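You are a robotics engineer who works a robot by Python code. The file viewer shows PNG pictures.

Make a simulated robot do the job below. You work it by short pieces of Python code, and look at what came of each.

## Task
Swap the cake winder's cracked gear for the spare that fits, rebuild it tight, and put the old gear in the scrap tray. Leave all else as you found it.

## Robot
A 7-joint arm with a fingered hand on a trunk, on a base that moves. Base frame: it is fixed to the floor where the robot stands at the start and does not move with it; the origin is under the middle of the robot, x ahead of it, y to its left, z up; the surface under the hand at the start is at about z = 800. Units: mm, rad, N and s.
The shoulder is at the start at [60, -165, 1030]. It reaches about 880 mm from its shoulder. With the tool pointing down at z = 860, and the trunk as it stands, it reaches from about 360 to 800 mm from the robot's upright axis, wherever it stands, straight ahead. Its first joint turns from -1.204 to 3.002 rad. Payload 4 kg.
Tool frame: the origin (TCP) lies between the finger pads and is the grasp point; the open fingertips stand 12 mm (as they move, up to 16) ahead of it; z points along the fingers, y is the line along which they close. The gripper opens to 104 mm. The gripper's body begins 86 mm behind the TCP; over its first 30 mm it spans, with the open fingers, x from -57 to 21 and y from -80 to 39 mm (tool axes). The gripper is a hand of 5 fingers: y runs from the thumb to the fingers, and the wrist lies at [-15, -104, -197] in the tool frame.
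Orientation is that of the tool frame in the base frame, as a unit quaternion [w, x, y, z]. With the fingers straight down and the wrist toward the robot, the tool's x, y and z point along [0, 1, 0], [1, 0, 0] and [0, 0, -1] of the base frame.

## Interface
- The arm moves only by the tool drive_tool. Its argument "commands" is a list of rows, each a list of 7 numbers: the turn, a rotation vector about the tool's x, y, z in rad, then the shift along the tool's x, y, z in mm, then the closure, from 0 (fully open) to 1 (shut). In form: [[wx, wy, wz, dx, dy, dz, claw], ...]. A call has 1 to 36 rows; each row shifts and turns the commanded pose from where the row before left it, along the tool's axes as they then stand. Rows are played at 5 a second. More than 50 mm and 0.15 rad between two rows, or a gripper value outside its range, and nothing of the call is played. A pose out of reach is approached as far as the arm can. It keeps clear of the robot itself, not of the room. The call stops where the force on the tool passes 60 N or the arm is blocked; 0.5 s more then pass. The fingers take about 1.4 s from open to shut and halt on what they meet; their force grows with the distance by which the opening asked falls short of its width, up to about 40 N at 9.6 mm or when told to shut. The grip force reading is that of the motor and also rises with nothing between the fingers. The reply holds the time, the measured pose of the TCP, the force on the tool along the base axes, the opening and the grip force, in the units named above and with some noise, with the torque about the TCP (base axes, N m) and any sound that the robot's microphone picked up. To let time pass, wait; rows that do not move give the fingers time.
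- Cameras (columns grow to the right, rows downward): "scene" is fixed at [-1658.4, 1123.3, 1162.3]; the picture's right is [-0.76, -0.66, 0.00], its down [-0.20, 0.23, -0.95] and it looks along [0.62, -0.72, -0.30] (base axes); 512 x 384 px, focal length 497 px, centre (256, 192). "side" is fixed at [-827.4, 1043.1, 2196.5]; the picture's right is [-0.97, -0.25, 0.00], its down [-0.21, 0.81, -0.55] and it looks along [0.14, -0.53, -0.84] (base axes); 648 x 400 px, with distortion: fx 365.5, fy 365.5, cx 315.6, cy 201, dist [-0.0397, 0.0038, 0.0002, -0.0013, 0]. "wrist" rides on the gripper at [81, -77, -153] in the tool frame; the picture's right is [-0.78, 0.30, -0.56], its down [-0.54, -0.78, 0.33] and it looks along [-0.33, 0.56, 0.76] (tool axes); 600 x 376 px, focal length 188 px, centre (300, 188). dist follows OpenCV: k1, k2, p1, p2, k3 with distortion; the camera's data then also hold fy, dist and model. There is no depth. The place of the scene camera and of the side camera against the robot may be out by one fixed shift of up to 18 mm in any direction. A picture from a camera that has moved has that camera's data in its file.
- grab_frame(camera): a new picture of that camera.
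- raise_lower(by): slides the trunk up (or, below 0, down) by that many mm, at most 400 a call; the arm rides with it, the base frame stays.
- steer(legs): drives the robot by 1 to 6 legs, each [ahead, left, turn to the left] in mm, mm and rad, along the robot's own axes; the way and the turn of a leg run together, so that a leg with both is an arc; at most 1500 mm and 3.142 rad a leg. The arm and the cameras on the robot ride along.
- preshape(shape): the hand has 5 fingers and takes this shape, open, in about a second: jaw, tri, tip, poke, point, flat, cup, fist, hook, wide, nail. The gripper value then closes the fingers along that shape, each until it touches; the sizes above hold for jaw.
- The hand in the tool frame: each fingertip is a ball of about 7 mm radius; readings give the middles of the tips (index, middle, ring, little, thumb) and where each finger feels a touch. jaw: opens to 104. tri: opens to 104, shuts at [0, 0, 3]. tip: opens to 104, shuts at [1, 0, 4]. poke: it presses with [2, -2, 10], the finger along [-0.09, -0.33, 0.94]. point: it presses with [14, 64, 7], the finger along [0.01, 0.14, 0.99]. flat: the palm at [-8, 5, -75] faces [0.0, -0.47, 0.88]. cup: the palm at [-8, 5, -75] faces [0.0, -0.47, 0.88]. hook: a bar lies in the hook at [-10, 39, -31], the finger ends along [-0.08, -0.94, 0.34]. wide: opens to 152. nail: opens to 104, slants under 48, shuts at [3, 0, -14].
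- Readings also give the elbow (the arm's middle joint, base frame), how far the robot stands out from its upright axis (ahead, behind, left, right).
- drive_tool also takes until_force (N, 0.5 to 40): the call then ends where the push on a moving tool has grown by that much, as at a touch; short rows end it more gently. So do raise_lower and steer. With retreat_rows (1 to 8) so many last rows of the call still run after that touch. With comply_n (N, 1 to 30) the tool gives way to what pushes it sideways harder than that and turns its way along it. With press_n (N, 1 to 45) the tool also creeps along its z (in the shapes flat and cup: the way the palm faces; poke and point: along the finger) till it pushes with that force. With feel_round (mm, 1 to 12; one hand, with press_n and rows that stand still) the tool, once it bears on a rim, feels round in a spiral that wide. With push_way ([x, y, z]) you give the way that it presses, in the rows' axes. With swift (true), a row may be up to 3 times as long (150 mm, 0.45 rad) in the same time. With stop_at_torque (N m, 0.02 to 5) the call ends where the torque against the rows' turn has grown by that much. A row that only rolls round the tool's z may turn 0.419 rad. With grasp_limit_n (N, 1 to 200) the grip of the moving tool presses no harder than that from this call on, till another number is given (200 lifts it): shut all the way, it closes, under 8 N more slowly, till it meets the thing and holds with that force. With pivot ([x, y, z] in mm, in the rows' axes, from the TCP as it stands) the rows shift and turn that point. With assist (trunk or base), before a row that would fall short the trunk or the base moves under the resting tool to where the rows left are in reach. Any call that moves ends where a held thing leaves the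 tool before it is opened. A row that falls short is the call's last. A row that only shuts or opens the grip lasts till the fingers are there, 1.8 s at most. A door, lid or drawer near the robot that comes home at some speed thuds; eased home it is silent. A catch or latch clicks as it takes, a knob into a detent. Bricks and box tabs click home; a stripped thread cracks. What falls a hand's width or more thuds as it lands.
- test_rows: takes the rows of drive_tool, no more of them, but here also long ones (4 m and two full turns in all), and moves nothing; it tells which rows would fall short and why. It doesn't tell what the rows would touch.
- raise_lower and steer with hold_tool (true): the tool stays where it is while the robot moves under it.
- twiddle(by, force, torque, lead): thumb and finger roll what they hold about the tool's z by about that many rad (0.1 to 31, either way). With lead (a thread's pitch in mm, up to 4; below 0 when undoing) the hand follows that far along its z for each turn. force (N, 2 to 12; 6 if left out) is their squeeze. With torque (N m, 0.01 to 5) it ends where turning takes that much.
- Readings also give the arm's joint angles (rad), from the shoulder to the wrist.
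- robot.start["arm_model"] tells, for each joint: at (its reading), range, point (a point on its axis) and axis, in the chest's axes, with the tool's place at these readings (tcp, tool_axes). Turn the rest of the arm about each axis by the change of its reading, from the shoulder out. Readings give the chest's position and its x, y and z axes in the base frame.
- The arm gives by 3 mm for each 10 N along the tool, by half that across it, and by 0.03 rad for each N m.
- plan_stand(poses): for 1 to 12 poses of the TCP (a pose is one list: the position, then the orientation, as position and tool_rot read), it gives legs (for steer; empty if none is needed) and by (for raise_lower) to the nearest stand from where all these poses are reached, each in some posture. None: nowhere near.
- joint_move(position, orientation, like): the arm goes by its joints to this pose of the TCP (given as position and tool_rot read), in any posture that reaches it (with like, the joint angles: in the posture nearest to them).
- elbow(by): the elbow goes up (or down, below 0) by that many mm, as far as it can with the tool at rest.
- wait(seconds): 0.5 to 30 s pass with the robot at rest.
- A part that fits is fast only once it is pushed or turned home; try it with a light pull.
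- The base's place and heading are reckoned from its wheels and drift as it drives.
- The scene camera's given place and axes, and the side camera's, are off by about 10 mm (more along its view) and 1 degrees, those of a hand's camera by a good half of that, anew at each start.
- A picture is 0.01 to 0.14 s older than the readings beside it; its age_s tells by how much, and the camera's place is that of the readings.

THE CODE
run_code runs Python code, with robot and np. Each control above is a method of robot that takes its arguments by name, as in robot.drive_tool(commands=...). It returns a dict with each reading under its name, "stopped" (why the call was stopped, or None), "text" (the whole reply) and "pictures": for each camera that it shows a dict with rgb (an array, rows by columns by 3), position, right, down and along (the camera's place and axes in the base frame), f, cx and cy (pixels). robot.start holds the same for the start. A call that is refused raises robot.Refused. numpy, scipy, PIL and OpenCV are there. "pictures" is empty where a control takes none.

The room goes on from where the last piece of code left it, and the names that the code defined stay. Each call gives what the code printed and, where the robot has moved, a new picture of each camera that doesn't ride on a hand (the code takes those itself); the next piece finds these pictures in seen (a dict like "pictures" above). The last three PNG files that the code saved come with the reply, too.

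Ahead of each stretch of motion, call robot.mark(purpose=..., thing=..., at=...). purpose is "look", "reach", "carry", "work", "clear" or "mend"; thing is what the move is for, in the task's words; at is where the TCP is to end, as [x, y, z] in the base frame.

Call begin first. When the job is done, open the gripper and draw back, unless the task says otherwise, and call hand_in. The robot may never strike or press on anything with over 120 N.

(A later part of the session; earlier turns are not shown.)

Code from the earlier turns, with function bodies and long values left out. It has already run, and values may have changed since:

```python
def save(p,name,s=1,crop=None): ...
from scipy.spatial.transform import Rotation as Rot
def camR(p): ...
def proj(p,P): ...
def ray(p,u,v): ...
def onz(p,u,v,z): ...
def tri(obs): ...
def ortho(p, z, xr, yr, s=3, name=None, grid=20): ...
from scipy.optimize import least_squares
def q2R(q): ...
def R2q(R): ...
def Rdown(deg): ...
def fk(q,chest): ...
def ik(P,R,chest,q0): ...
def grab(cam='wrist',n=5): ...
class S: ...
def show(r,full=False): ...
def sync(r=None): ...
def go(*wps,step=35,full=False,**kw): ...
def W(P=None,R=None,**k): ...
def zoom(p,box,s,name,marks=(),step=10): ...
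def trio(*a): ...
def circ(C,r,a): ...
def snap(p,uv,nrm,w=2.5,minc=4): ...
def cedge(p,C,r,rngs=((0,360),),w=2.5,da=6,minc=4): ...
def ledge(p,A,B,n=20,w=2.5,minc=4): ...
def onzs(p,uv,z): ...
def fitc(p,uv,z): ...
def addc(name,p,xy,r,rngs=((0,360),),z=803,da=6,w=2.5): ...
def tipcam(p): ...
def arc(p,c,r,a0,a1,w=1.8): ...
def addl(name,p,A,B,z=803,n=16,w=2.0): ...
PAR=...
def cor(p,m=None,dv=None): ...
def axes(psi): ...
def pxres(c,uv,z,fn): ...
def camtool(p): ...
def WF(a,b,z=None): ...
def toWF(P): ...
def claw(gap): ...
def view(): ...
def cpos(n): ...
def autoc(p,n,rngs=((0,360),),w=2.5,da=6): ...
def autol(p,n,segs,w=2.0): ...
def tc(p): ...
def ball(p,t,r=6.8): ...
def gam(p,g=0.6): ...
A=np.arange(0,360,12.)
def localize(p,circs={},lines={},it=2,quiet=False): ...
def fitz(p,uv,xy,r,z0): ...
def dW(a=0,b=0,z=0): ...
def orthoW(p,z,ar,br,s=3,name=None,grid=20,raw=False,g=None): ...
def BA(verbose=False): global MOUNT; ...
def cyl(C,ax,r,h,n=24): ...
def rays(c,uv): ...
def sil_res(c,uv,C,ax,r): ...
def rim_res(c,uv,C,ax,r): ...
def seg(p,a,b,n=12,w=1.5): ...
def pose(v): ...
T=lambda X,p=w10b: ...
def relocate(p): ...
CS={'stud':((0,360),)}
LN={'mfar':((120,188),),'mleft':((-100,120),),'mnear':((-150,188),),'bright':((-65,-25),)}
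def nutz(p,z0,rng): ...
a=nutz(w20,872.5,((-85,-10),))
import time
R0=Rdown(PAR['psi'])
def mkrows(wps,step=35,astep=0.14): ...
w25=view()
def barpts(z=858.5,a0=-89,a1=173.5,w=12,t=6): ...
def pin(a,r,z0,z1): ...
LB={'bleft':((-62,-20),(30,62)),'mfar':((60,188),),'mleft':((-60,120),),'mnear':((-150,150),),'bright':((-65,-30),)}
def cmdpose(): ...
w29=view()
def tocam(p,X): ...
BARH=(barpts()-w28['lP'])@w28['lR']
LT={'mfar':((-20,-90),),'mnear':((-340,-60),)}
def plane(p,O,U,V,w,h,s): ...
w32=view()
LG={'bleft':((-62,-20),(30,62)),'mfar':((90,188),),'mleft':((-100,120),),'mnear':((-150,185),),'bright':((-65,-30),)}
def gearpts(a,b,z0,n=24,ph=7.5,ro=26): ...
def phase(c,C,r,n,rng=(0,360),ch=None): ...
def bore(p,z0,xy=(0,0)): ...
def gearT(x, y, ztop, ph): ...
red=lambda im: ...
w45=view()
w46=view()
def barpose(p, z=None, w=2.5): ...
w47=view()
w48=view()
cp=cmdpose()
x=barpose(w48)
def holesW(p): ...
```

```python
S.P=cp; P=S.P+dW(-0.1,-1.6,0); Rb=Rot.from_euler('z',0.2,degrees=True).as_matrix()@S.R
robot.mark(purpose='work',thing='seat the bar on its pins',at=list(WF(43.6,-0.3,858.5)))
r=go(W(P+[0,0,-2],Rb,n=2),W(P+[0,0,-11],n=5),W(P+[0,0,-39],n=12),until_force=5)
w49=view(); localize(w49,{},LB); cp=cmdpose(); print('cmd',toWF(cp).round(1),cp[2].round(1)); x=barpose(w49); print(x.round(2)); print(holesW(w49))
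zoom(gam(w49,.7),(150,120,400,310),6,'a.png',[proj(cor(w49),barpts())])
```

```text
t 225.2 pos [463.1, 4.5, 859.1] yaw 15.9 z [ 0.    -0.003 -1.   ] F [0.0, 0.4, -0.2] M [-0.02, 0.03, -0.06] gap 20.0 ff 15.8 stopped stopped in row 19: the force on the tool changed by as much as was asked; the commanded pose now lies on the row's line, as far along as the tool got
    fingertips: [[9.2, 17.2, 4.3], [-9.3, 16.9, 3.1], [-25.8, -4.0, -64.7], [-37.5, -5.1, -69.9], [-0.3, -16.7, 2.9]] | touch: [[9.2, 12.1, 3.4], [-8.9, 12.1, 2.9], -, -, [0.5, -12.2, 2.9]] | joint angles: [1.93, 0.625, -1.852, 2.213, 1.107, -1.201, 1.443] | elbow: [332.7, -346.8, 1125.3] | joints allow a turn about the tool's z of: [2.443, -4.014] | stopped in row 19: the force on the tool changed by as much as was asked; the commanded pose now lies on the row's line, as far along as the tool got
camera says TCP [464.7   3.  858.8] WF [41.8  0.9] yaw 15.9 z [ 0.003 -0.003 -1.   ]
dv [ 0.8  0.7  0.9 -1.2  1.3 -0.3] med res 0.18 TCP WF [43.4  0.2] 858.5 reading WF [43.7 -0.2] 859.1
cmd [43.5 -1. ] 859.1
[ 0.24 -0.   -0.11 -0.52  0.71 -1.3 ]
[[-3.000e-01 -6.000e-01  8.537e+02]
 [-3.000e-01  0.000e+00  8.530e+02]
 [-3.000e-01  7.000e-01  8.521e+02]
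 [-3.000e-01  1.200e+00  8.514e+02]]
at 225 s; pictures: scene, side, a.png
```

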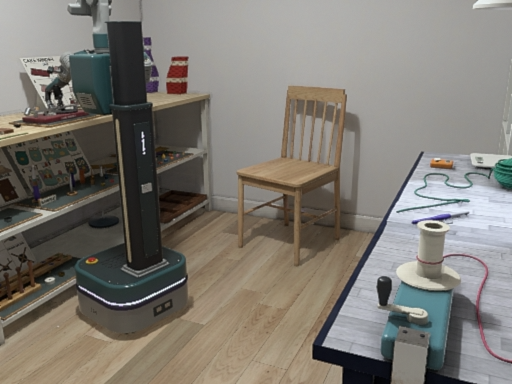

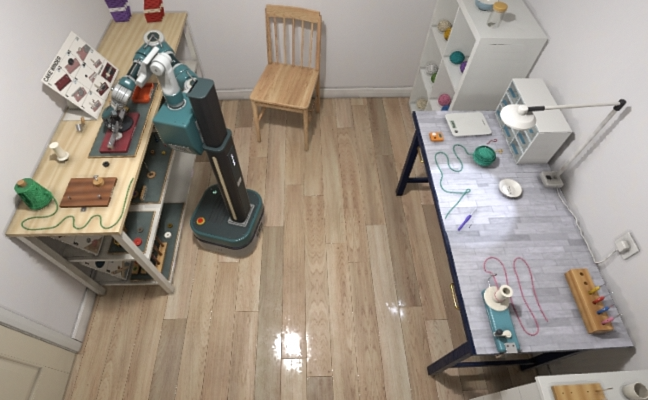

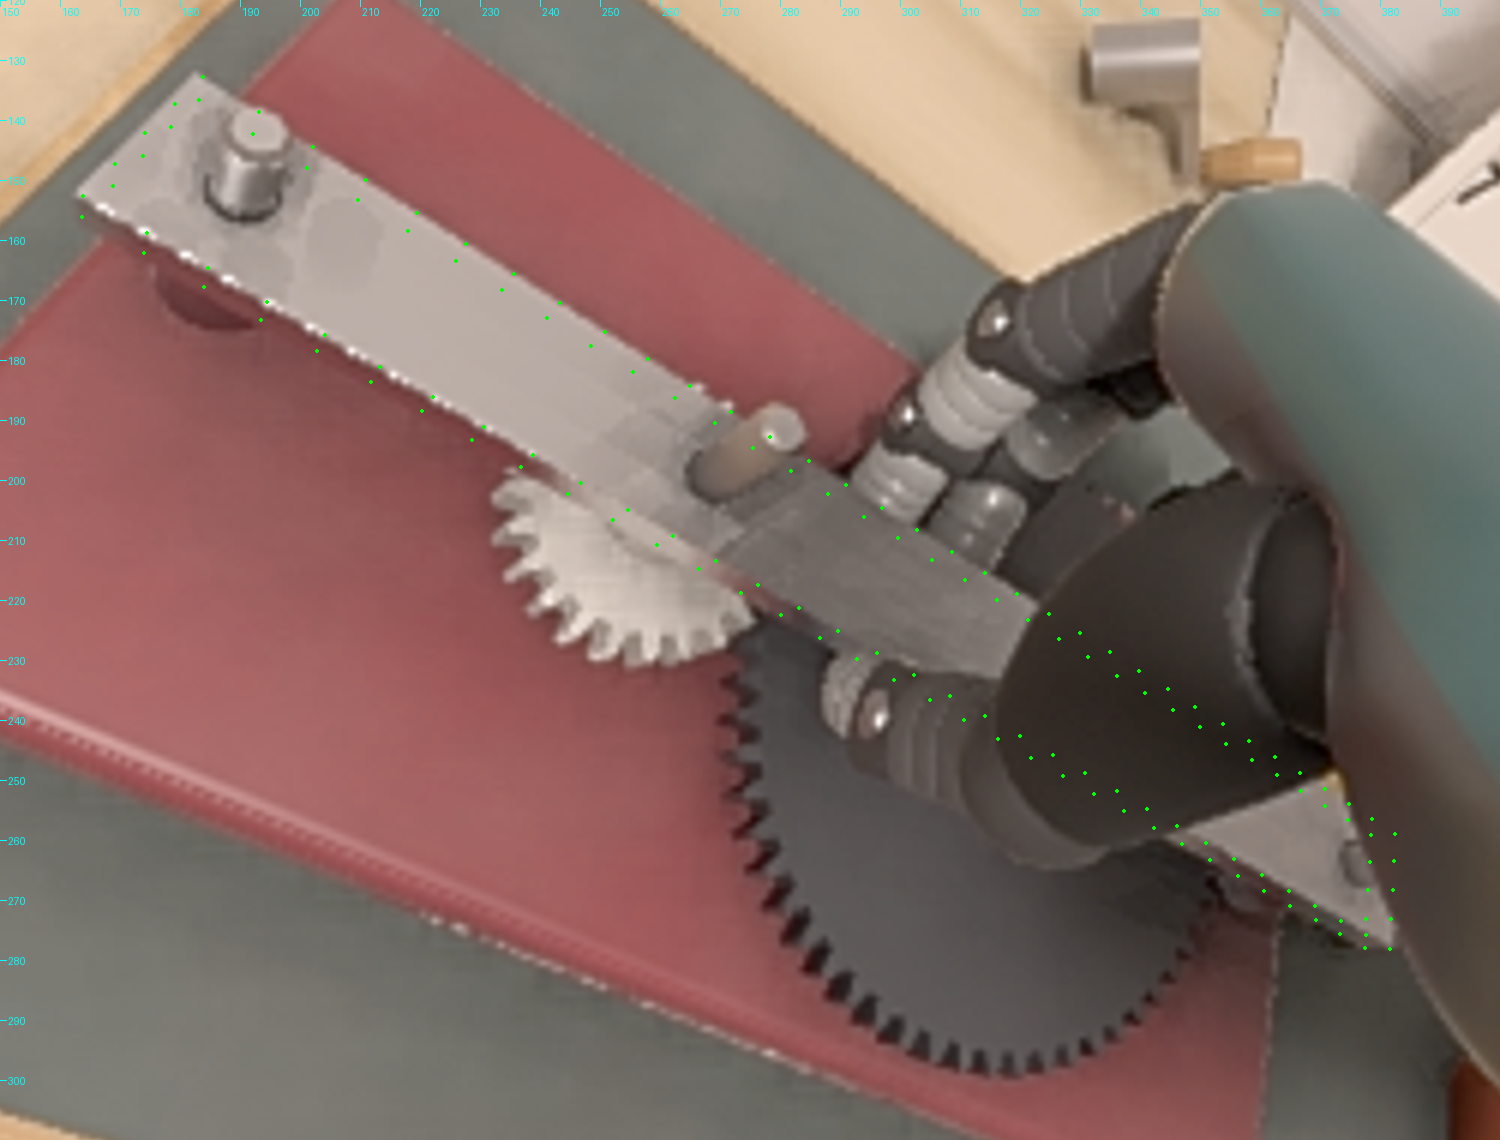

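```python
S.P=cp
go(W(n=4),press_n=8)
robot.mark(purpose='clear',thing='let go of the bar',at=list(WF(44,0,905)))
S.P=cmdpose()
go(W(S.P+[0,0,2],c=0.64,n=1))
w50=view(); localize(w50,CS,LB); S.P=cmdpose()
robot.mark(purpose='reach',thing="the winder's thumb nut",at=list(WF(244,21.7,813)))
go(W(WF(44,0,898),R0,n=2),W(WF(90,4,914)),W(WF(200,16,905)),W(WF(240,21.3,875)),W(WF(244,21.5,845),n=1),step=40)
show(robot.preshape(shape='tip')); S.claw=0
w51=view(); cp=cmdpose(); print('cmd',toWF(cp).round(1),cp[2].round(1))
def nutT(p,ztop,xy=(0,0)):
    c=tc(p); v=[xy[0],xy[1],14.7]
    for k in range(2):
        uv=cedge(c,np.array([v[0],v[1],ztop]),v[2],((70,200),),w=3.5 if k==0 else 1.2,da=5); X=onzs(c,uv,ztop)[:,:2]
        s=least_squares(lambda q:np.linalg.norm(X-q,axis=1)-14.7,v[:2],loss='soft_l1',f_scale=.3); v=[*s.x,14.7]
    uv2=cedge(c,np.array([v[0],v[1],ztop]),3.9,w=1.5,da=20); v2,e=fitc(c,uv2,ztop)
    return np.round(v[:2],1),np.std(s.fun).round(2),v2.round(1),uv,uv2
print('ref',nutT(w25,w25['tP'][2]-812.7)[:3]); q=nutT(w51,w51['tP'][2]-812.7); print(q[:3])
zoom(gam(w51,.7),(250,165,370,285),6,'a.png',q[3:]); zoom(gam(w50,.7),(150,120,400,310),5,'b.png',[proj(cor(w50),barpts())])
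```

```text
t 226.2 pos [463.3, 4.4, 858.4] yaw 16.1 z [ 0.004 -0.001 -1.   ] F [-0.5, -1.2, 7.4] M [0.01, 0.02, 0.0] gap 19.3 ff 16.1 stopped None
    mean force: [-0.43, -0.36, 4.76] | fingertips: [[9.2, 17.2, 4.3], [-9.3, 16.9, 3.1], [-25.8, -4.0, -64.7], [-37.5, -5.1, -69.9], [-0.3, -16.7, 2.9]] | touch: [[9.1, 11.4, 4.3], [-9.3, 12.0, 2.4], -, -, [0.0, -11.6, 2.4]] | joint angles: [1.925, 0.627, -1.854, 2.213, 1.098, -1.201, 1.445] | elbow: [327.9, -349.3, 1124.9] | joints allow a turn about the tool's z of: [2.443, -4.014]
t 226.9 pos [462.4, 4.3, 857.4] yaw 16.1 z [ 0.002 -0.001 -1.   ] F [-0.2, 0.6, 0.0] M [-0.01, 0.04, 0.01] gap 22.3 ff 0.0 stopped None
    fingertips: [[8.9, 19.6, 4.0], [-8.9, 19.6, 3.1], [-25.8, -4.0, -64.7], [-37.5, -5.1, -69.9], [-0.6, -18.9, 3.6]] | touch: [-, -, -, -, [-1.0, -11.8, 3.3]] | joint angles: [1.925, 0.623, -1.854, 2.213, 1.1, -1.203, 1.447] | elbow: [332.4, -348.3, 1123.9] | joints allow a turn about the tool's z of: [2.443, -4.014]
camera says TCP [465.2   3.1 857.1] WF [41.7  1.4] yaw 16.12 z [ 0.    -0.002 -1.   ]
dv [ 0.1 -2.6 -1.1 -2.3  1.7 -0.8] med res 0.17 TCP WF [44.  -0.3] 856.3 reading WF [43.7 -0.9] 857.4
t 229.8 pos [428.6, 200.9, 845.4] yaw 16.1 z [-0.001 -0.002 -1.   ] F [0.6, 0.2, -0.1] M [0.01, -0.01, -0.01] gap 37.5 ff 0.1 stopped None
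    fingertips: [[9.3, 24.4, 3.9], [-8.9, 25.5, 2.7], [-24.5, -6.7, -55.7], [-36.2, -7.3, -62.3], [-0.9, -27.1, 2.5]] | joint angles: [1.904, -0.007, -1.801, 1.878, 1.157, -1.297, 1.724] | elbow: [383.4, -142.6, 1139.3] | joints allow a turn about the tool's z of: [1.571, -3.491]
t 230.7 pos [428.8, 200.8, 845.8] yaw 16.1 z [-0.001 -0.002 -1.   ] F [-0.7, 0.5, 0.8] M [-0.01, -0.04, -0.01] gap 104.3 ff 0.1 stopped None
    fingertips: [[1.5, 59.4, 1.5], [-8.7, -4.5, -43.7], [-24.5, -6.7, -55.7], [-36.2, -7.3, -62.3], [0.0, -58.3, 2.1]] | joint angles: [1.904, -0.007, -1.801, 1.878, 1.157, -1.297, 1.724] | elbow: [383.4, -142.6, 1139.3]
camera says TCP [430.3 201.4 844.6] WF [242.   22.7] yaw 16.03 z [-0.    -0.003 -1.   ]
cmd [243.5  21.2] 845.2
ref (array([-0.7,  0.3]), np.float64(0.16), array([-0.5, -0.3,  3.6]))
(array([ 0.9, -1. ]), np.float64(0.12), array([ 1.3, -0.9,  3.6]))
at 231 s; pictures: scene, side, a.png, b.png
```

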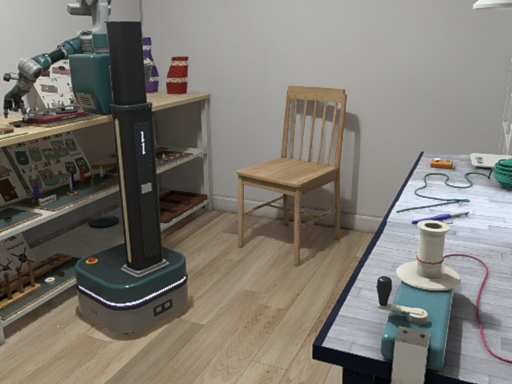

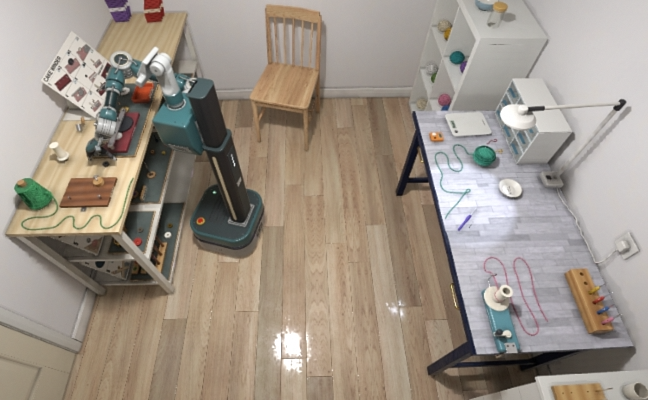

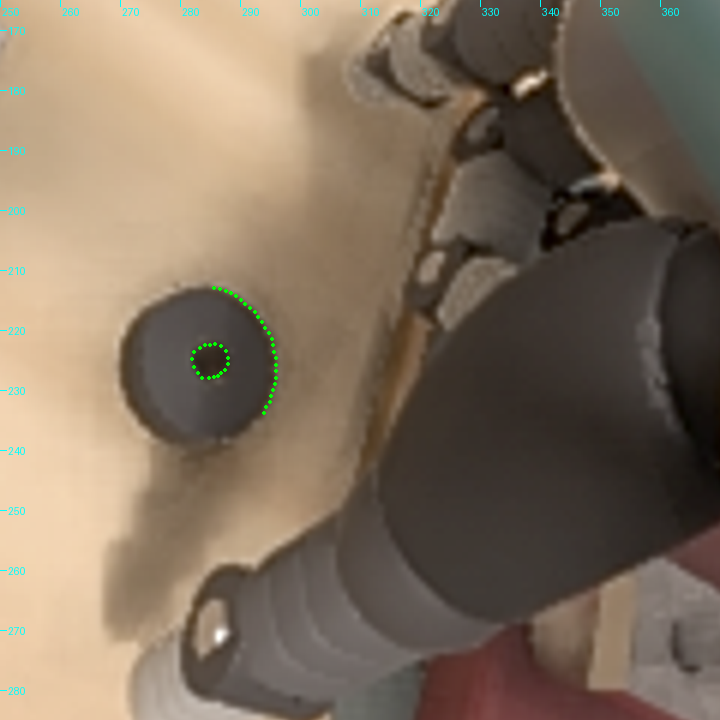

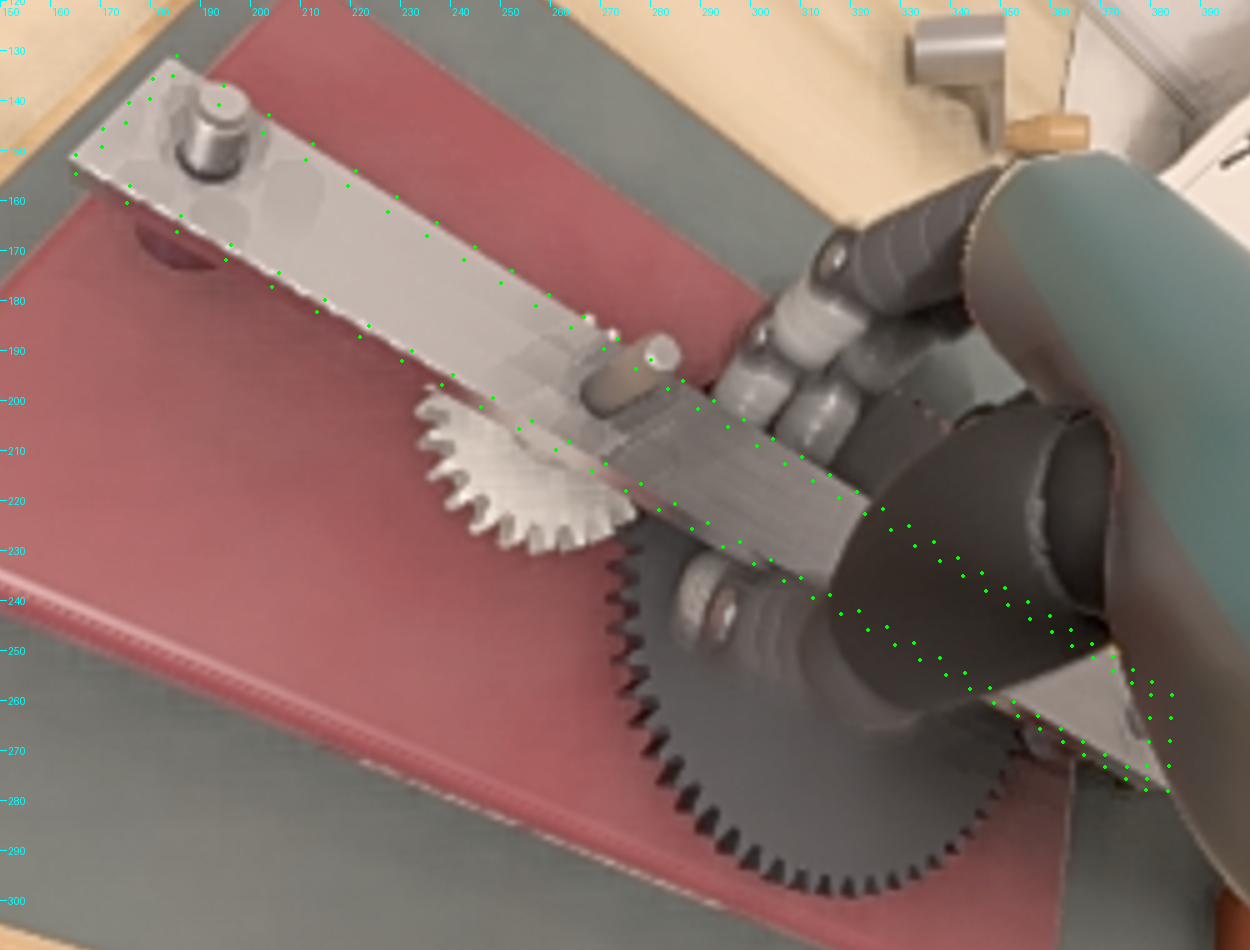

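```python
S.P=cp
go(W(S.P+dW(0.9,-0.9,-31.8),c=0.62),W(n=1),step=9)
w52=view(); print(nutT(w52,w52['tP'][2]-812.7)[:3])
go(W(c=1.0,n=1),W(n=2),grasp_limit_n=8)
w53=view(); q=nutT(w53,w53['tP'][2]-812.7); print(q[:3])
zoom(gam(w53,.7),(260,180,350,270),9,'a.png',q[3:])
```

```text
t 232.2 pos [427.4, 205.2, 812.7] yaw 16.1 z [-0.003 -0.    -1.   ] F [0.7, 0.7, 0.7] M [0.01, 0.03, 0.0] gap 41.1 ff 13.8 stopped None
    fingertips: [[0.1, 26.0, 4.2], [-8.7, -4.1, -47.3], [-24.5, -6.7, -55.7], [-36.2, -7.3, -62.3], [0.7, -28.2, 3.3]] | joint angles: [1.847, -0.028, -1.848, 1.876, 1.084, -1.285, 1.768] | elbow: [390.6, -136.7, 1114.7] | joints allow a turn about the tool's z of: [1.571, -3.491]
camera says TCP [428.6 202.1 812.1] WF [243.2  21.3] yaw 16.11 z [-0.003 -0.002 -1.   ]
(array([-0.7, -0.3]), np.float64(0.48), array([-0.3, -0.7,  3.1]))
t 233.6 pos [427.5, 205.2, 812.6] yaw 16.1 z [-0.001 -0.002 -1.   ] F [1.7, -0.8, 0.1] M [0.01, 0.0, -0.01] gap 28.4 ff 7.5 stopped None
    mean force: [0.0, -0.09, -0.11] | fingertips: [[-0.2, 17.8, 2.7], [-9.9, -3.9, -56.2], [-24.9, -6.1, -64.2], [-36.1, -6.1, -69.3], [-0.1, -21.4, 2.4]] | touch: [[0.1, 12.8, 2.5], -, -, -, [-0.3, -14.5, 2.6]] | joint angles: [1.847, -0.028, -1.848, 1.876, 1.084, -1.285, 1.768] | elbow: [390.6, -136.7, 1114.7] | joints allow a turn about the tool's z of: [1.571, -3.491]
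camera says TCP [428.5 202.2 812. ] WF [243.2  21.2] yaw 16.12 z [-0.003 -0.003 -1.   ]
(array([-1.1, -1.1]), np.float64(0.12), array([-0.8, -1.2,  3.2]))
at 234 s; pictures: scene, side, a.png
```

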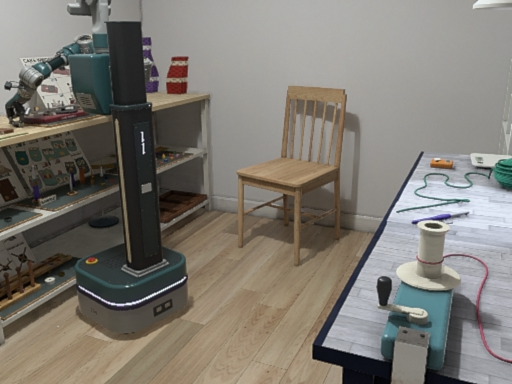

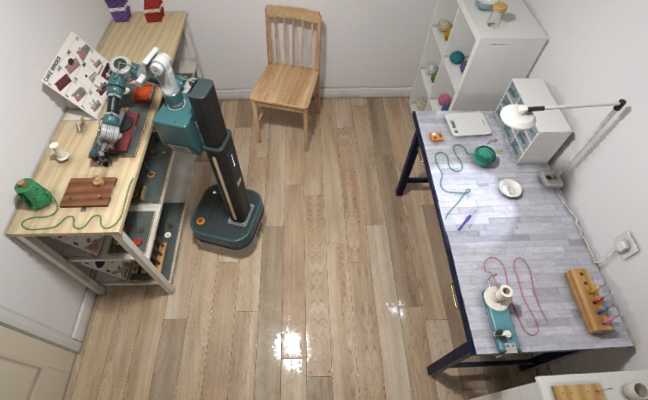

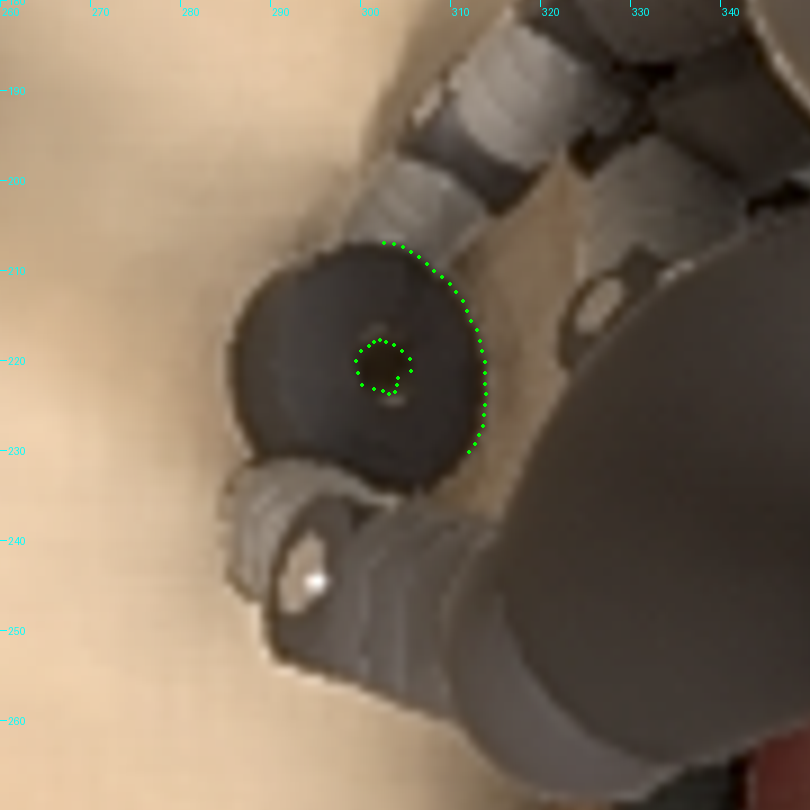

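```python
S.P=cmdpose()
robot.mark(purpose='carry',thing='the thumb nut, onto its stud',at=list(WF(161.3,1,878)))
go(W(S.P+[0,0,25],n=2),W(WF(232,18,880),n=2),W(WF(195,9,902),n=2),W(WF(165,2,902),n=2),W(WF(161.4,1.0,893),n=2))
w54=view(); localize(w54,{},LN); cp=cmdpose(); print('cmd',toWF(cp).round(1),cp[2].round(1))
q=nutT(w54,-0.5,(-1,-1)); print(q[:3])
zoom(gam(w54,.7),(250,180,380,300),10,'a.png',list(q[3:])+[proj(cor(w54),barpts()),proj(cor(w54),pin(PAR['d2'],4,858.5,874.6))])
```

```text
t 236.1 pos [431.8, 118.2, 892.8] yaw 16.1 z [-0.003 -0.    -1.   ] F [0.0, 0.2, -0.4] M [-0.02, -0.01, 0.0] gap 27.1 ff 7.9 stopped None
    fingertips: [[-0.2, 17.8, 2.7], [-9.2, -1.9, -58.6], [-24.8, -4.4, -65.1], [-36.9, -6.7, -70.4], [-0.1, -21.4, 2.4]] | touch: [[0.2, 14.1, 3.5], -, -, -, [0.5, -15.4, 3.0]] | joint angles: [1.99, 0.267, -1.747, 2.077, 1.236, -1.311, 1.623] | elbow: [365.8, -235.0, 1159.1] | joints allow a turn about the tool's z of: [2.269, -4.014]
camera says TCP [432.9 116.8 892.4] WF [159.9   1.9] yaw 16.03 z [-0.    -0.001 -1.   ]
dv [ 0.2  0.6  1.2 -0.4  0.9 -0.1] med res 0.2 TCP WF [160.9   1.7] 892.3 reading WF [161.6   1.2] 892.8
cmd [161.5   1.6] 893.0
(array([-1.4, -0.7]), np.float64(0.13), array([-1.6, -0.3,  4. ]))
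at 236 s; pictures: scene, side, a.png
```

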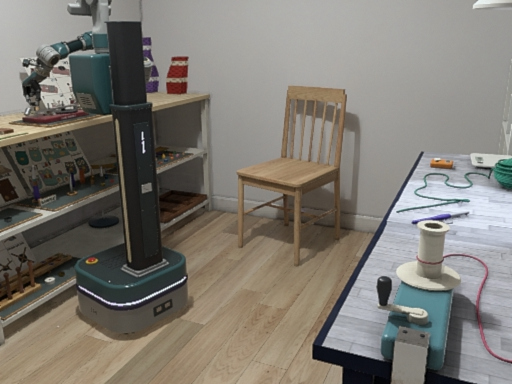

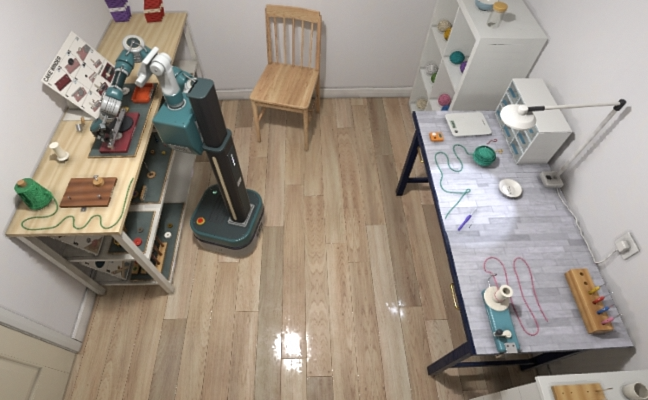

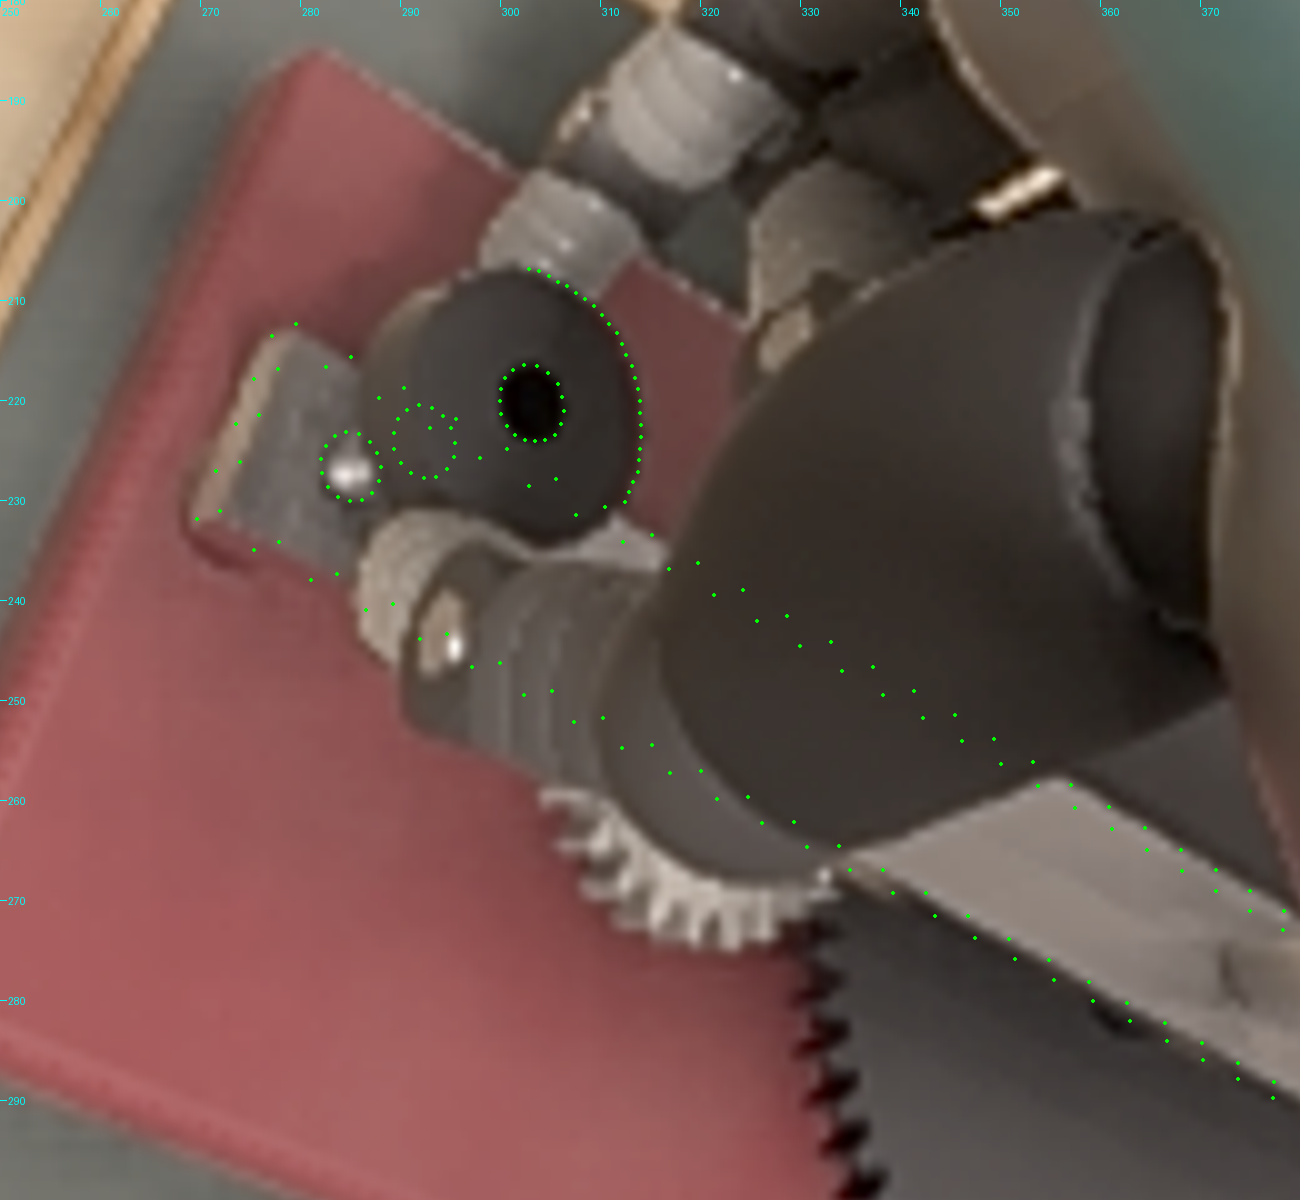

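```python
S.P=cp; P=S.P+dW(0.8,-1.0,0)
r=go(W(P+[0,0,-1.5],n=2),W(P+[0,0,-22],n=12),until_force=3)
w55=view(); localize(w55,{},LN); cp=cmdpose(); print('cmd',toWF(cp).round(1),cp[2].round(1))
q=nutT(w55,-0.5,(-1,-1)); print(q[:3])
zoom(gam(w55,.6),(260,185,350,265),12,'a.png',list(q[3:4])+[proj(cor(w55),circ(cpos('stud'),3,A[::2]))])
```

```text
t 239.0 pos [431.7, 118.0, 877.4] yaw 16.1 z [-0.003 -0.    -1.   ] F [1.9, -0.1, -0.3] M [0.04, 0.02, 0.0] gap 27.1 ff 8.2 stopped stopped in row 12: the force on the tool changed by as much as was asked; the commanded pose now lies on the row's line, as far along as the tool got
    fingertips: [[-0.2, 17.8, 2.7], [-9.2, -1.9, -58.6], [-24.8, -4.4, -65.1], [-36.9, -6.7, -70.4], [-1.0, -20.5, 2.3]] | touch: [[0.2, 13.7, 3.1], -, -, -, [-1.0, -15.0, 2.4]] | joint angles: [1.962, 0.26, -1.768, 2.089, 1.19, -1.307, 1.653] | elbow: [370.1, -233.9, 1148.5] | joints allow a turn about the tool's z of: [2.094, -4.014] | stopped in row 12: the force on the tool changed by as much as was asked; the commanded pose now lies on the row's line, as far along as the tool got
camera says TCP [432.9 117.5 877.2] WF [160.7   2.1] yaw 16.06 z [-0.    -0.002 -1.   ]
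dv [ 1.3  1.5  0.9 -1.1  0.5 -1.1] med res 0.17 TCP WF [161.5   1.2] 876.1 reading WF [161.5   1. ] 877.4
cmd [162.    0.2] 878.0
(array([-1.5, -0.7]), np.float64(0.17), array([-1.7, -0.6,  4.1]))
at 239 s; pictures: scene, side, a.png
```

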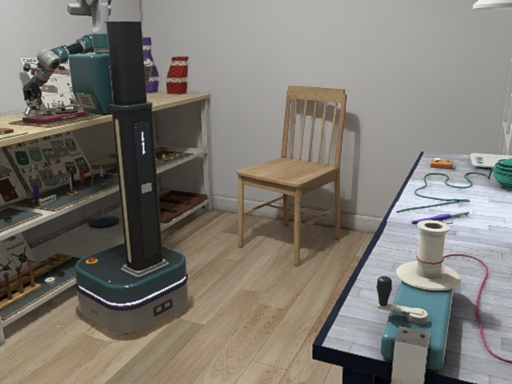

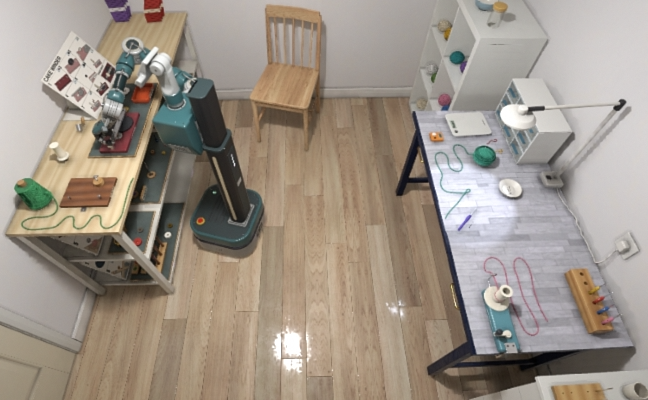

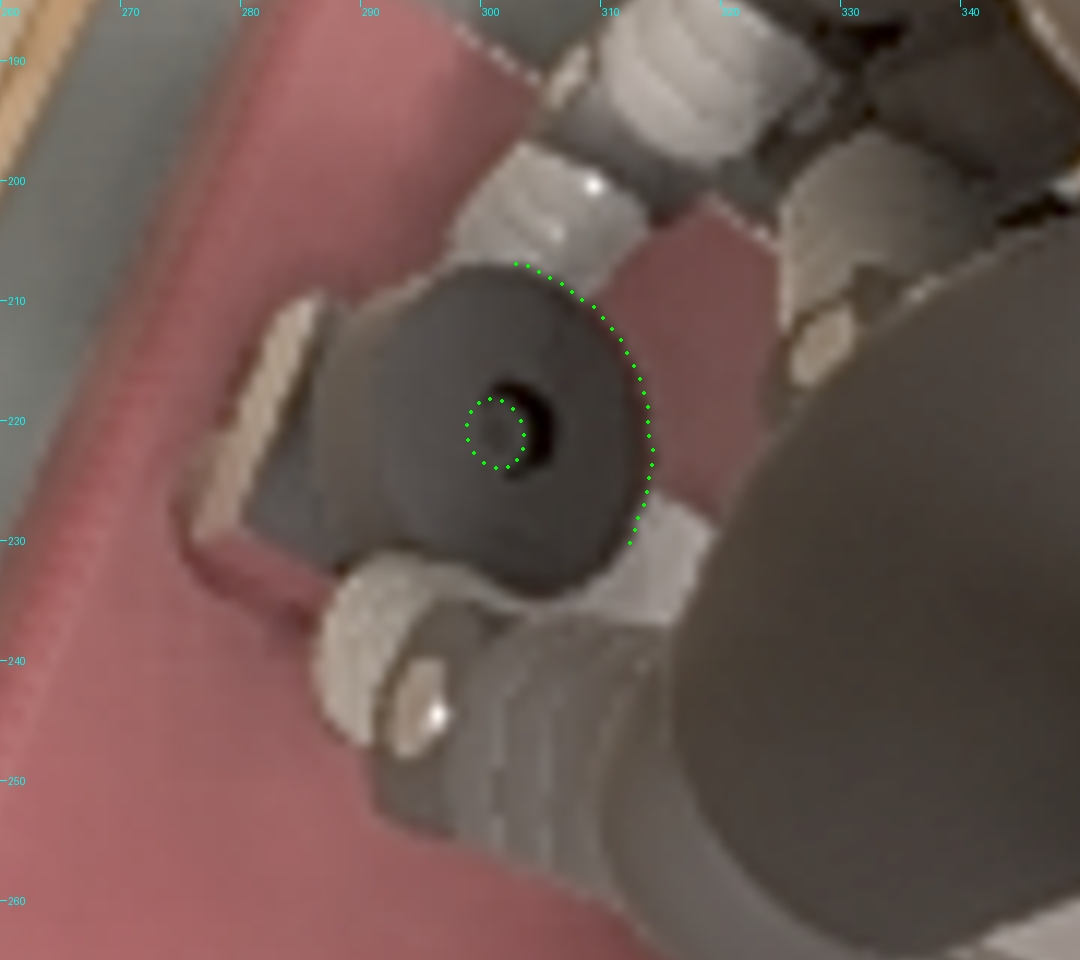

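```python
S.P=cp
robot.mark(purpose='work',thing='screw the thumb nut down tight',at=list(WF(PAR['d2'],0,873)))
go(W(S.P+dW(-1.2,-0.5,-1.0),n=1))
t0=time.time(); r=robot.twiddle(by=27,force=10,lead=1.25,torque=0.25); show(r); sync(r); print(time.time()-t0)
w56=view(); zoom(gam(w56,.6),(260,185,350,265),12,'a.png',[proj(cor(w56),circ(cpos('stud'),3,A[::2])),proj(cor(w56),circ(WF(PAR['d2'],0,873.2),14.8,A))])
```

```text
t 239.4 pos [431.6, 117.7, 877.3] yaw 16.3 z [-0.003 -0.    -1.   ] F [2.7, 1.6, -0.7] M [0.02, -0.01, 0.03] gap 27.5 ff 8.0 stopped None
    fingertips: [[-0.2, 17.8, 2.7], [-9.2, -1.9, -58.6], [-24.8, -4.4, -65.1], [-36.9, -6.7, -70.4], [-1.0, -20.5, 2.3]] | touch: [[0.0, 14.0, 2.4], -, -, -, [-0.3, -15.4, 2.4]] | joint angles: [1.962, 0.26, -1.77, 2.091, 1.19, -1.306, 1.653] | elbow: [368.5, -232.9, 1150.0] | joints allow a turn about the tool's z of: [2.094, -4.014]
t 314.0 pos [431.8, 132.7, 873.0] yaw 10.9 z [-0.006  0.015 -1.   ] F [-2.3, 3.5, -1.3] M [-0.02, 0.0, -0.02] gap 7.1 ff 0.0 stopped the grip shut on nothing
    mean force: [-0.5, 2.6, 0.06] | fingertips: [[2.3, -0.6, 1.0], [-8.7, -2.5, -57.7], [-26.4, -5.6, -64.2], [-37.3, -5.0, -70.1], [1.8, -12.3, 2.9]] | joint angles: [1.784, 0.213, -1.623, 2.046, 1.108, -1.513, 1.688] | elbow: [388.6, -217.9, 1101.1] | fingers rolled: 18.675 | strokes: 25 | stopped: the grip shut on nothing
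112.95595026016235
camera says TCP [432.7 133.7 873.6] WF [176.3   6.3] yaw 10.81 z [-0.007  0.013 -1.   ]
at 314 s; pictures: scene, side, a.png
```

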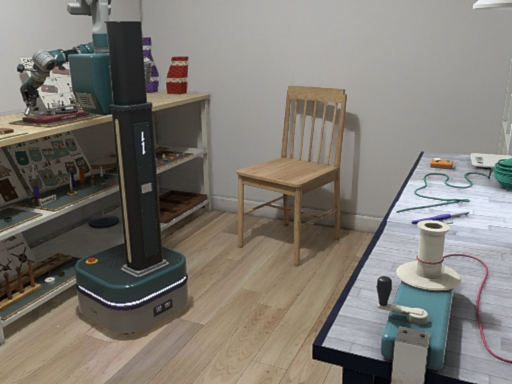

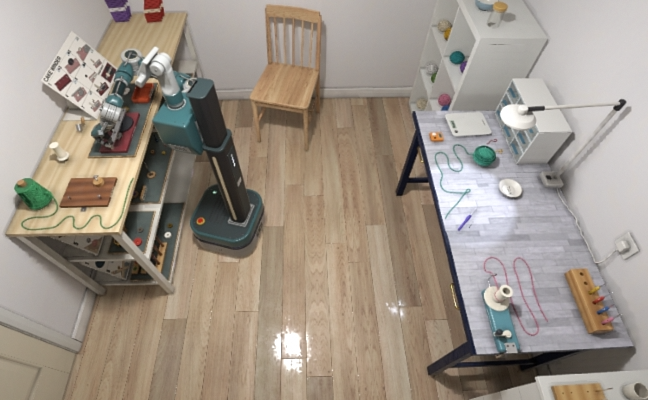

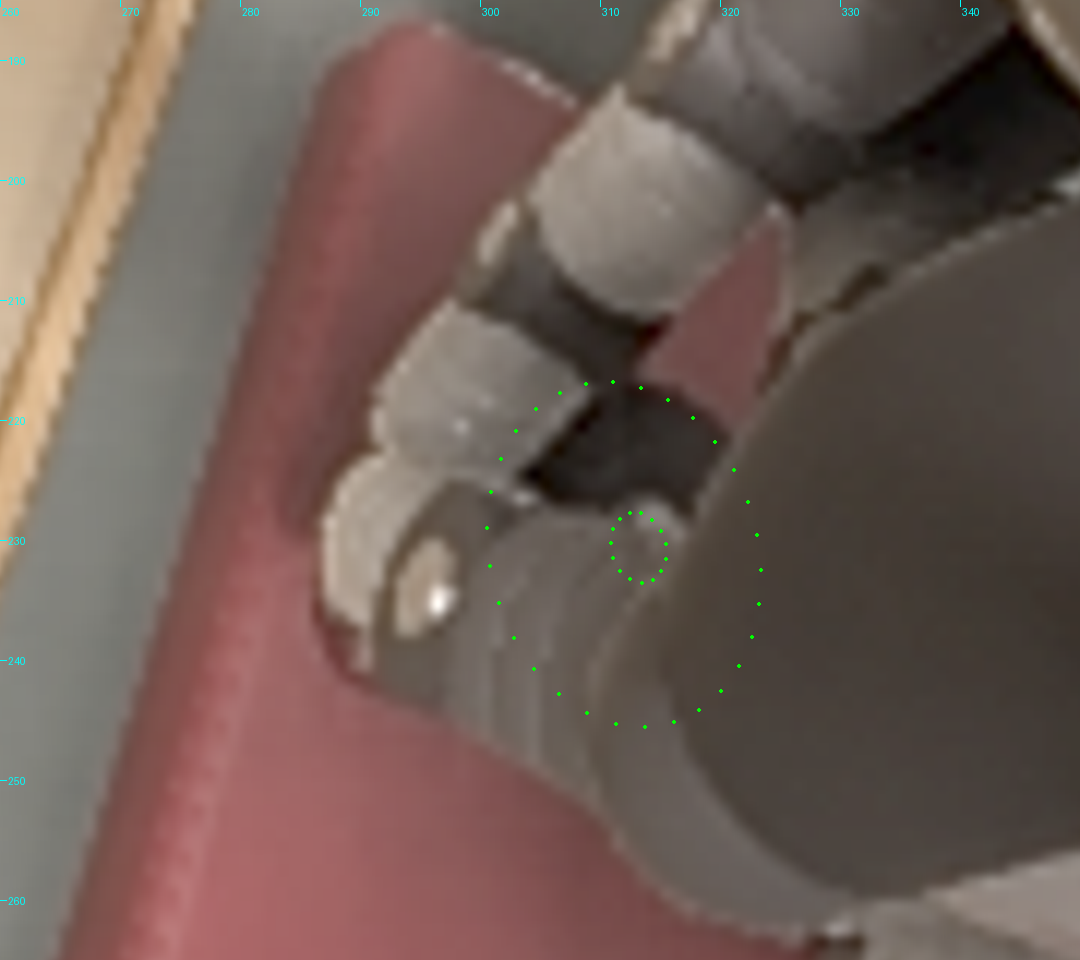

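```python
print(S.last['text'])
localize(w56,{},LN)
zoom(gam(w56,.8),(150,130,450,376),5,'a.png',w56['marks']+[proj(cor(w56),barpts()),proj(cor(w56),np.array([WF(a,b,827.7) for a in (176.5,-91.7) for b in (-68,68)]))])
```

```text
time_s: 314.0
position: [431.8, 132.7, 873.0]
tool_rot: [-0.007, 0.637, 0.771, 0.004]
contact_force: [-2.3, 3.5, -1.3]
mean force: [-0.5, 2.6, 0.06]
moment: [-0.02, 0.0, -0.02]
finger_gap: 7.1
finger_force: 0.0
shape: tip
fingertips: [[2.3, -0.6, 1.0], [-8.7, -2.5, -57.7], [-26.4, -5.6, -64.2], [-37.3, -5.0, -70.1], [1.8, -12.3, 2.9]]
joint angles: [1.784, 0.213, -1.623, 2.046, 1.108, -1.513, 1.688]
elbow: [388.6, -217.9, 1101.1]
trunk travel left (down, up): [-524.0, 386.0]
robot x, y, heading: [0.6, 1.6, -0.002]
stands out: [477.0, 240.0, 240.0, 279.0]
chest position: [2.4, -1.0, 1029.7]
chest axes: [[1.0, 0.0, -0.0022], [0.0, 1.0, 0.0003], [0.0022, -0.0003, 1.0]]
fingers rolled: 18.675
strokes: 25
stopped: the grip shut on nothing
dv [ 2.5  1.1 -0.9 -1.1 -0.2 -1.2] med res 0.3 TCP WF [176.4   5.2] 872.4 reading WF [175.6   5.2] 873.0
at 314 s; pictures: a.png
```

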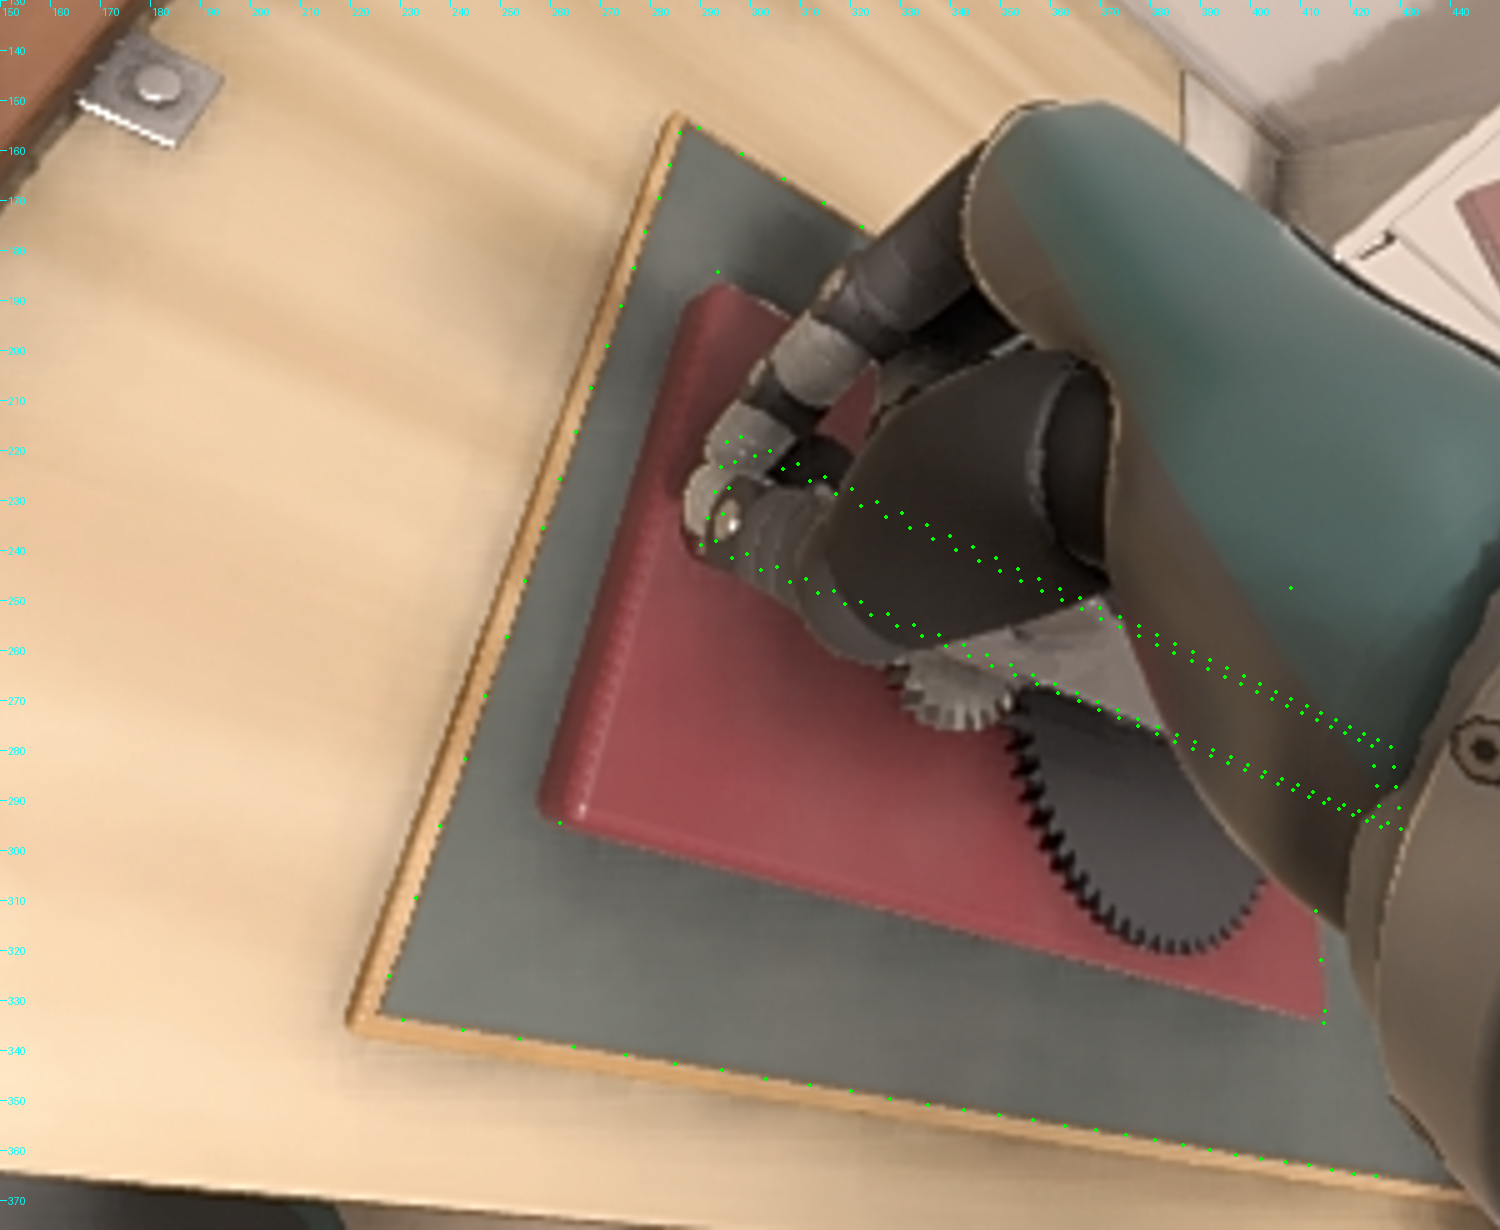

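```python
S.R=w56['tR'].copy(); S.claw=0.9; S.P=cmdpose(); print(toWF(S.P),S.P[2])
robot.mark(purpose='mend',thing='centre the pinch on the thumb nut again',at=list(WF(PAR['d2'],0,872.5)))
go(W(c=0.56,n=1))
go(W(WF(PAR['d2'],0,873),Rdown(40),n=4),W(WF(PAR['d2'],0,872.5),Rdown(PAR['psi']+75)))
w57=view(); cp=cmdpose(); print('cmd',toWF(cp).round(1),cp[2].round(1))
localize(w57,CS,{'mleft':((-100,120),),'mnear':((40,188),),'mfar':((150,188),)})
yaw=PAR['psi']+75
a=nutz(w57,873.2,((yaw-100,yaw-15),)); print(a[:2])
zoom(gam(w57,.6),(260,185,350,265),10,'a.png',[proj(cor(w57),circ(cpos('stud'),3,A[::2])),a[2]]); zoom(w57,(0,0,600,376),2,'b.png',w57['marks'],step=50)
```

```text
[174.75815753   5.67648719] 874.3516143061324
t 315.8 pos [432.1, 132.8, 872.2] yaw 10.9 z [-0.004  0.014 -1.   ] F [-0.1, 0.0, -0.2] M [0.03, 0.01, 0.0] gap 45.5 ff 0.1 stopped None
    mean force: [-0.61, 0.76, 0.32] | fingertips: [[-0.6, 30.3, 3.8], [-7.7, -3.8, -48.0], [-25.7, -6.8, -55.4], [-36.3, -8.2, -62.3], [0.2, -31.3, 2.7]] | joint angles: [1.785, 0.215, -1.625, 2.047, 1.108, -1.513, 1.686] | elbow: [390.7, -220.1, 1098.1] | joints allow a turn about the tool's z of: [2.094, -4.189]
t 318.4 pos [426.6, 116.2, 872.2] yaw 91.0 z [-0.006  0.002 -1.   ] F [-5.8, -1.1, -0.2] M [0.0, 0.09, -0.21] gap 46.7 ff 0.0 stopped None
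    fingertips: [[-0.6, 30.3, 3.8], [-7.7, -3.8, -48.0], [-25.7, -6.8, -55.4], [-36.3, -8.2, -62.3], [5.8, -32.1, 2.3]] | touch: [-, -, -, -, [0.6, -34.4, 11.3]] | joint angles: [1.627, 0.459, -1.506, 1.864, 1.775, -1.007, -0.211] | elbow: [376.0, -296.1, 1045.5] | joints allow a turn about the tool's z of: [3.491, -2.793]
camera says TCP [428.4 117.9 871.8] WF [162.3  -2.2] yaw 90.96 z [-0.004  0.002 -1.   ]
cmd [160.1  -0.5] 871.7
Traceback (most recent call last):
  File "code70", line 6, in <module>
    localize(w57,CS,{'mleft':((-100,120),),'mnear':((40,188),),'mfar':((150,188),)})
    ~~~~~~~~^^^^^^^^^^^^^^^^^^^^^^^^^^^^^^^^^^^^^^^^^^^^^^^^^^^^^^^^^^^^^^^^^^^^^^^^
  File "code14", line 6, in localize
    cu={n:autoc(p,n,r,w=3 if k==0 else 1.5,da=20 if PAR[n+'_r']<6 else 6) for n,r in circs.items()}; lu={n:autol(p,n,s,w=3 if k==0 else 1.5) for n,s in lines.items()}
                                                                                                           ~~~~~^^^^^^^^^^^^^^^^^^^^^^^^^^^^
  File "code11", line 15, in autol
    uv=np.vstack(out); L.setdefault(n,{})[id(p)]=(p,uv); return uv
ValueError: need at least one array to concatenate
at 318 s; pictures: scene, side
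```

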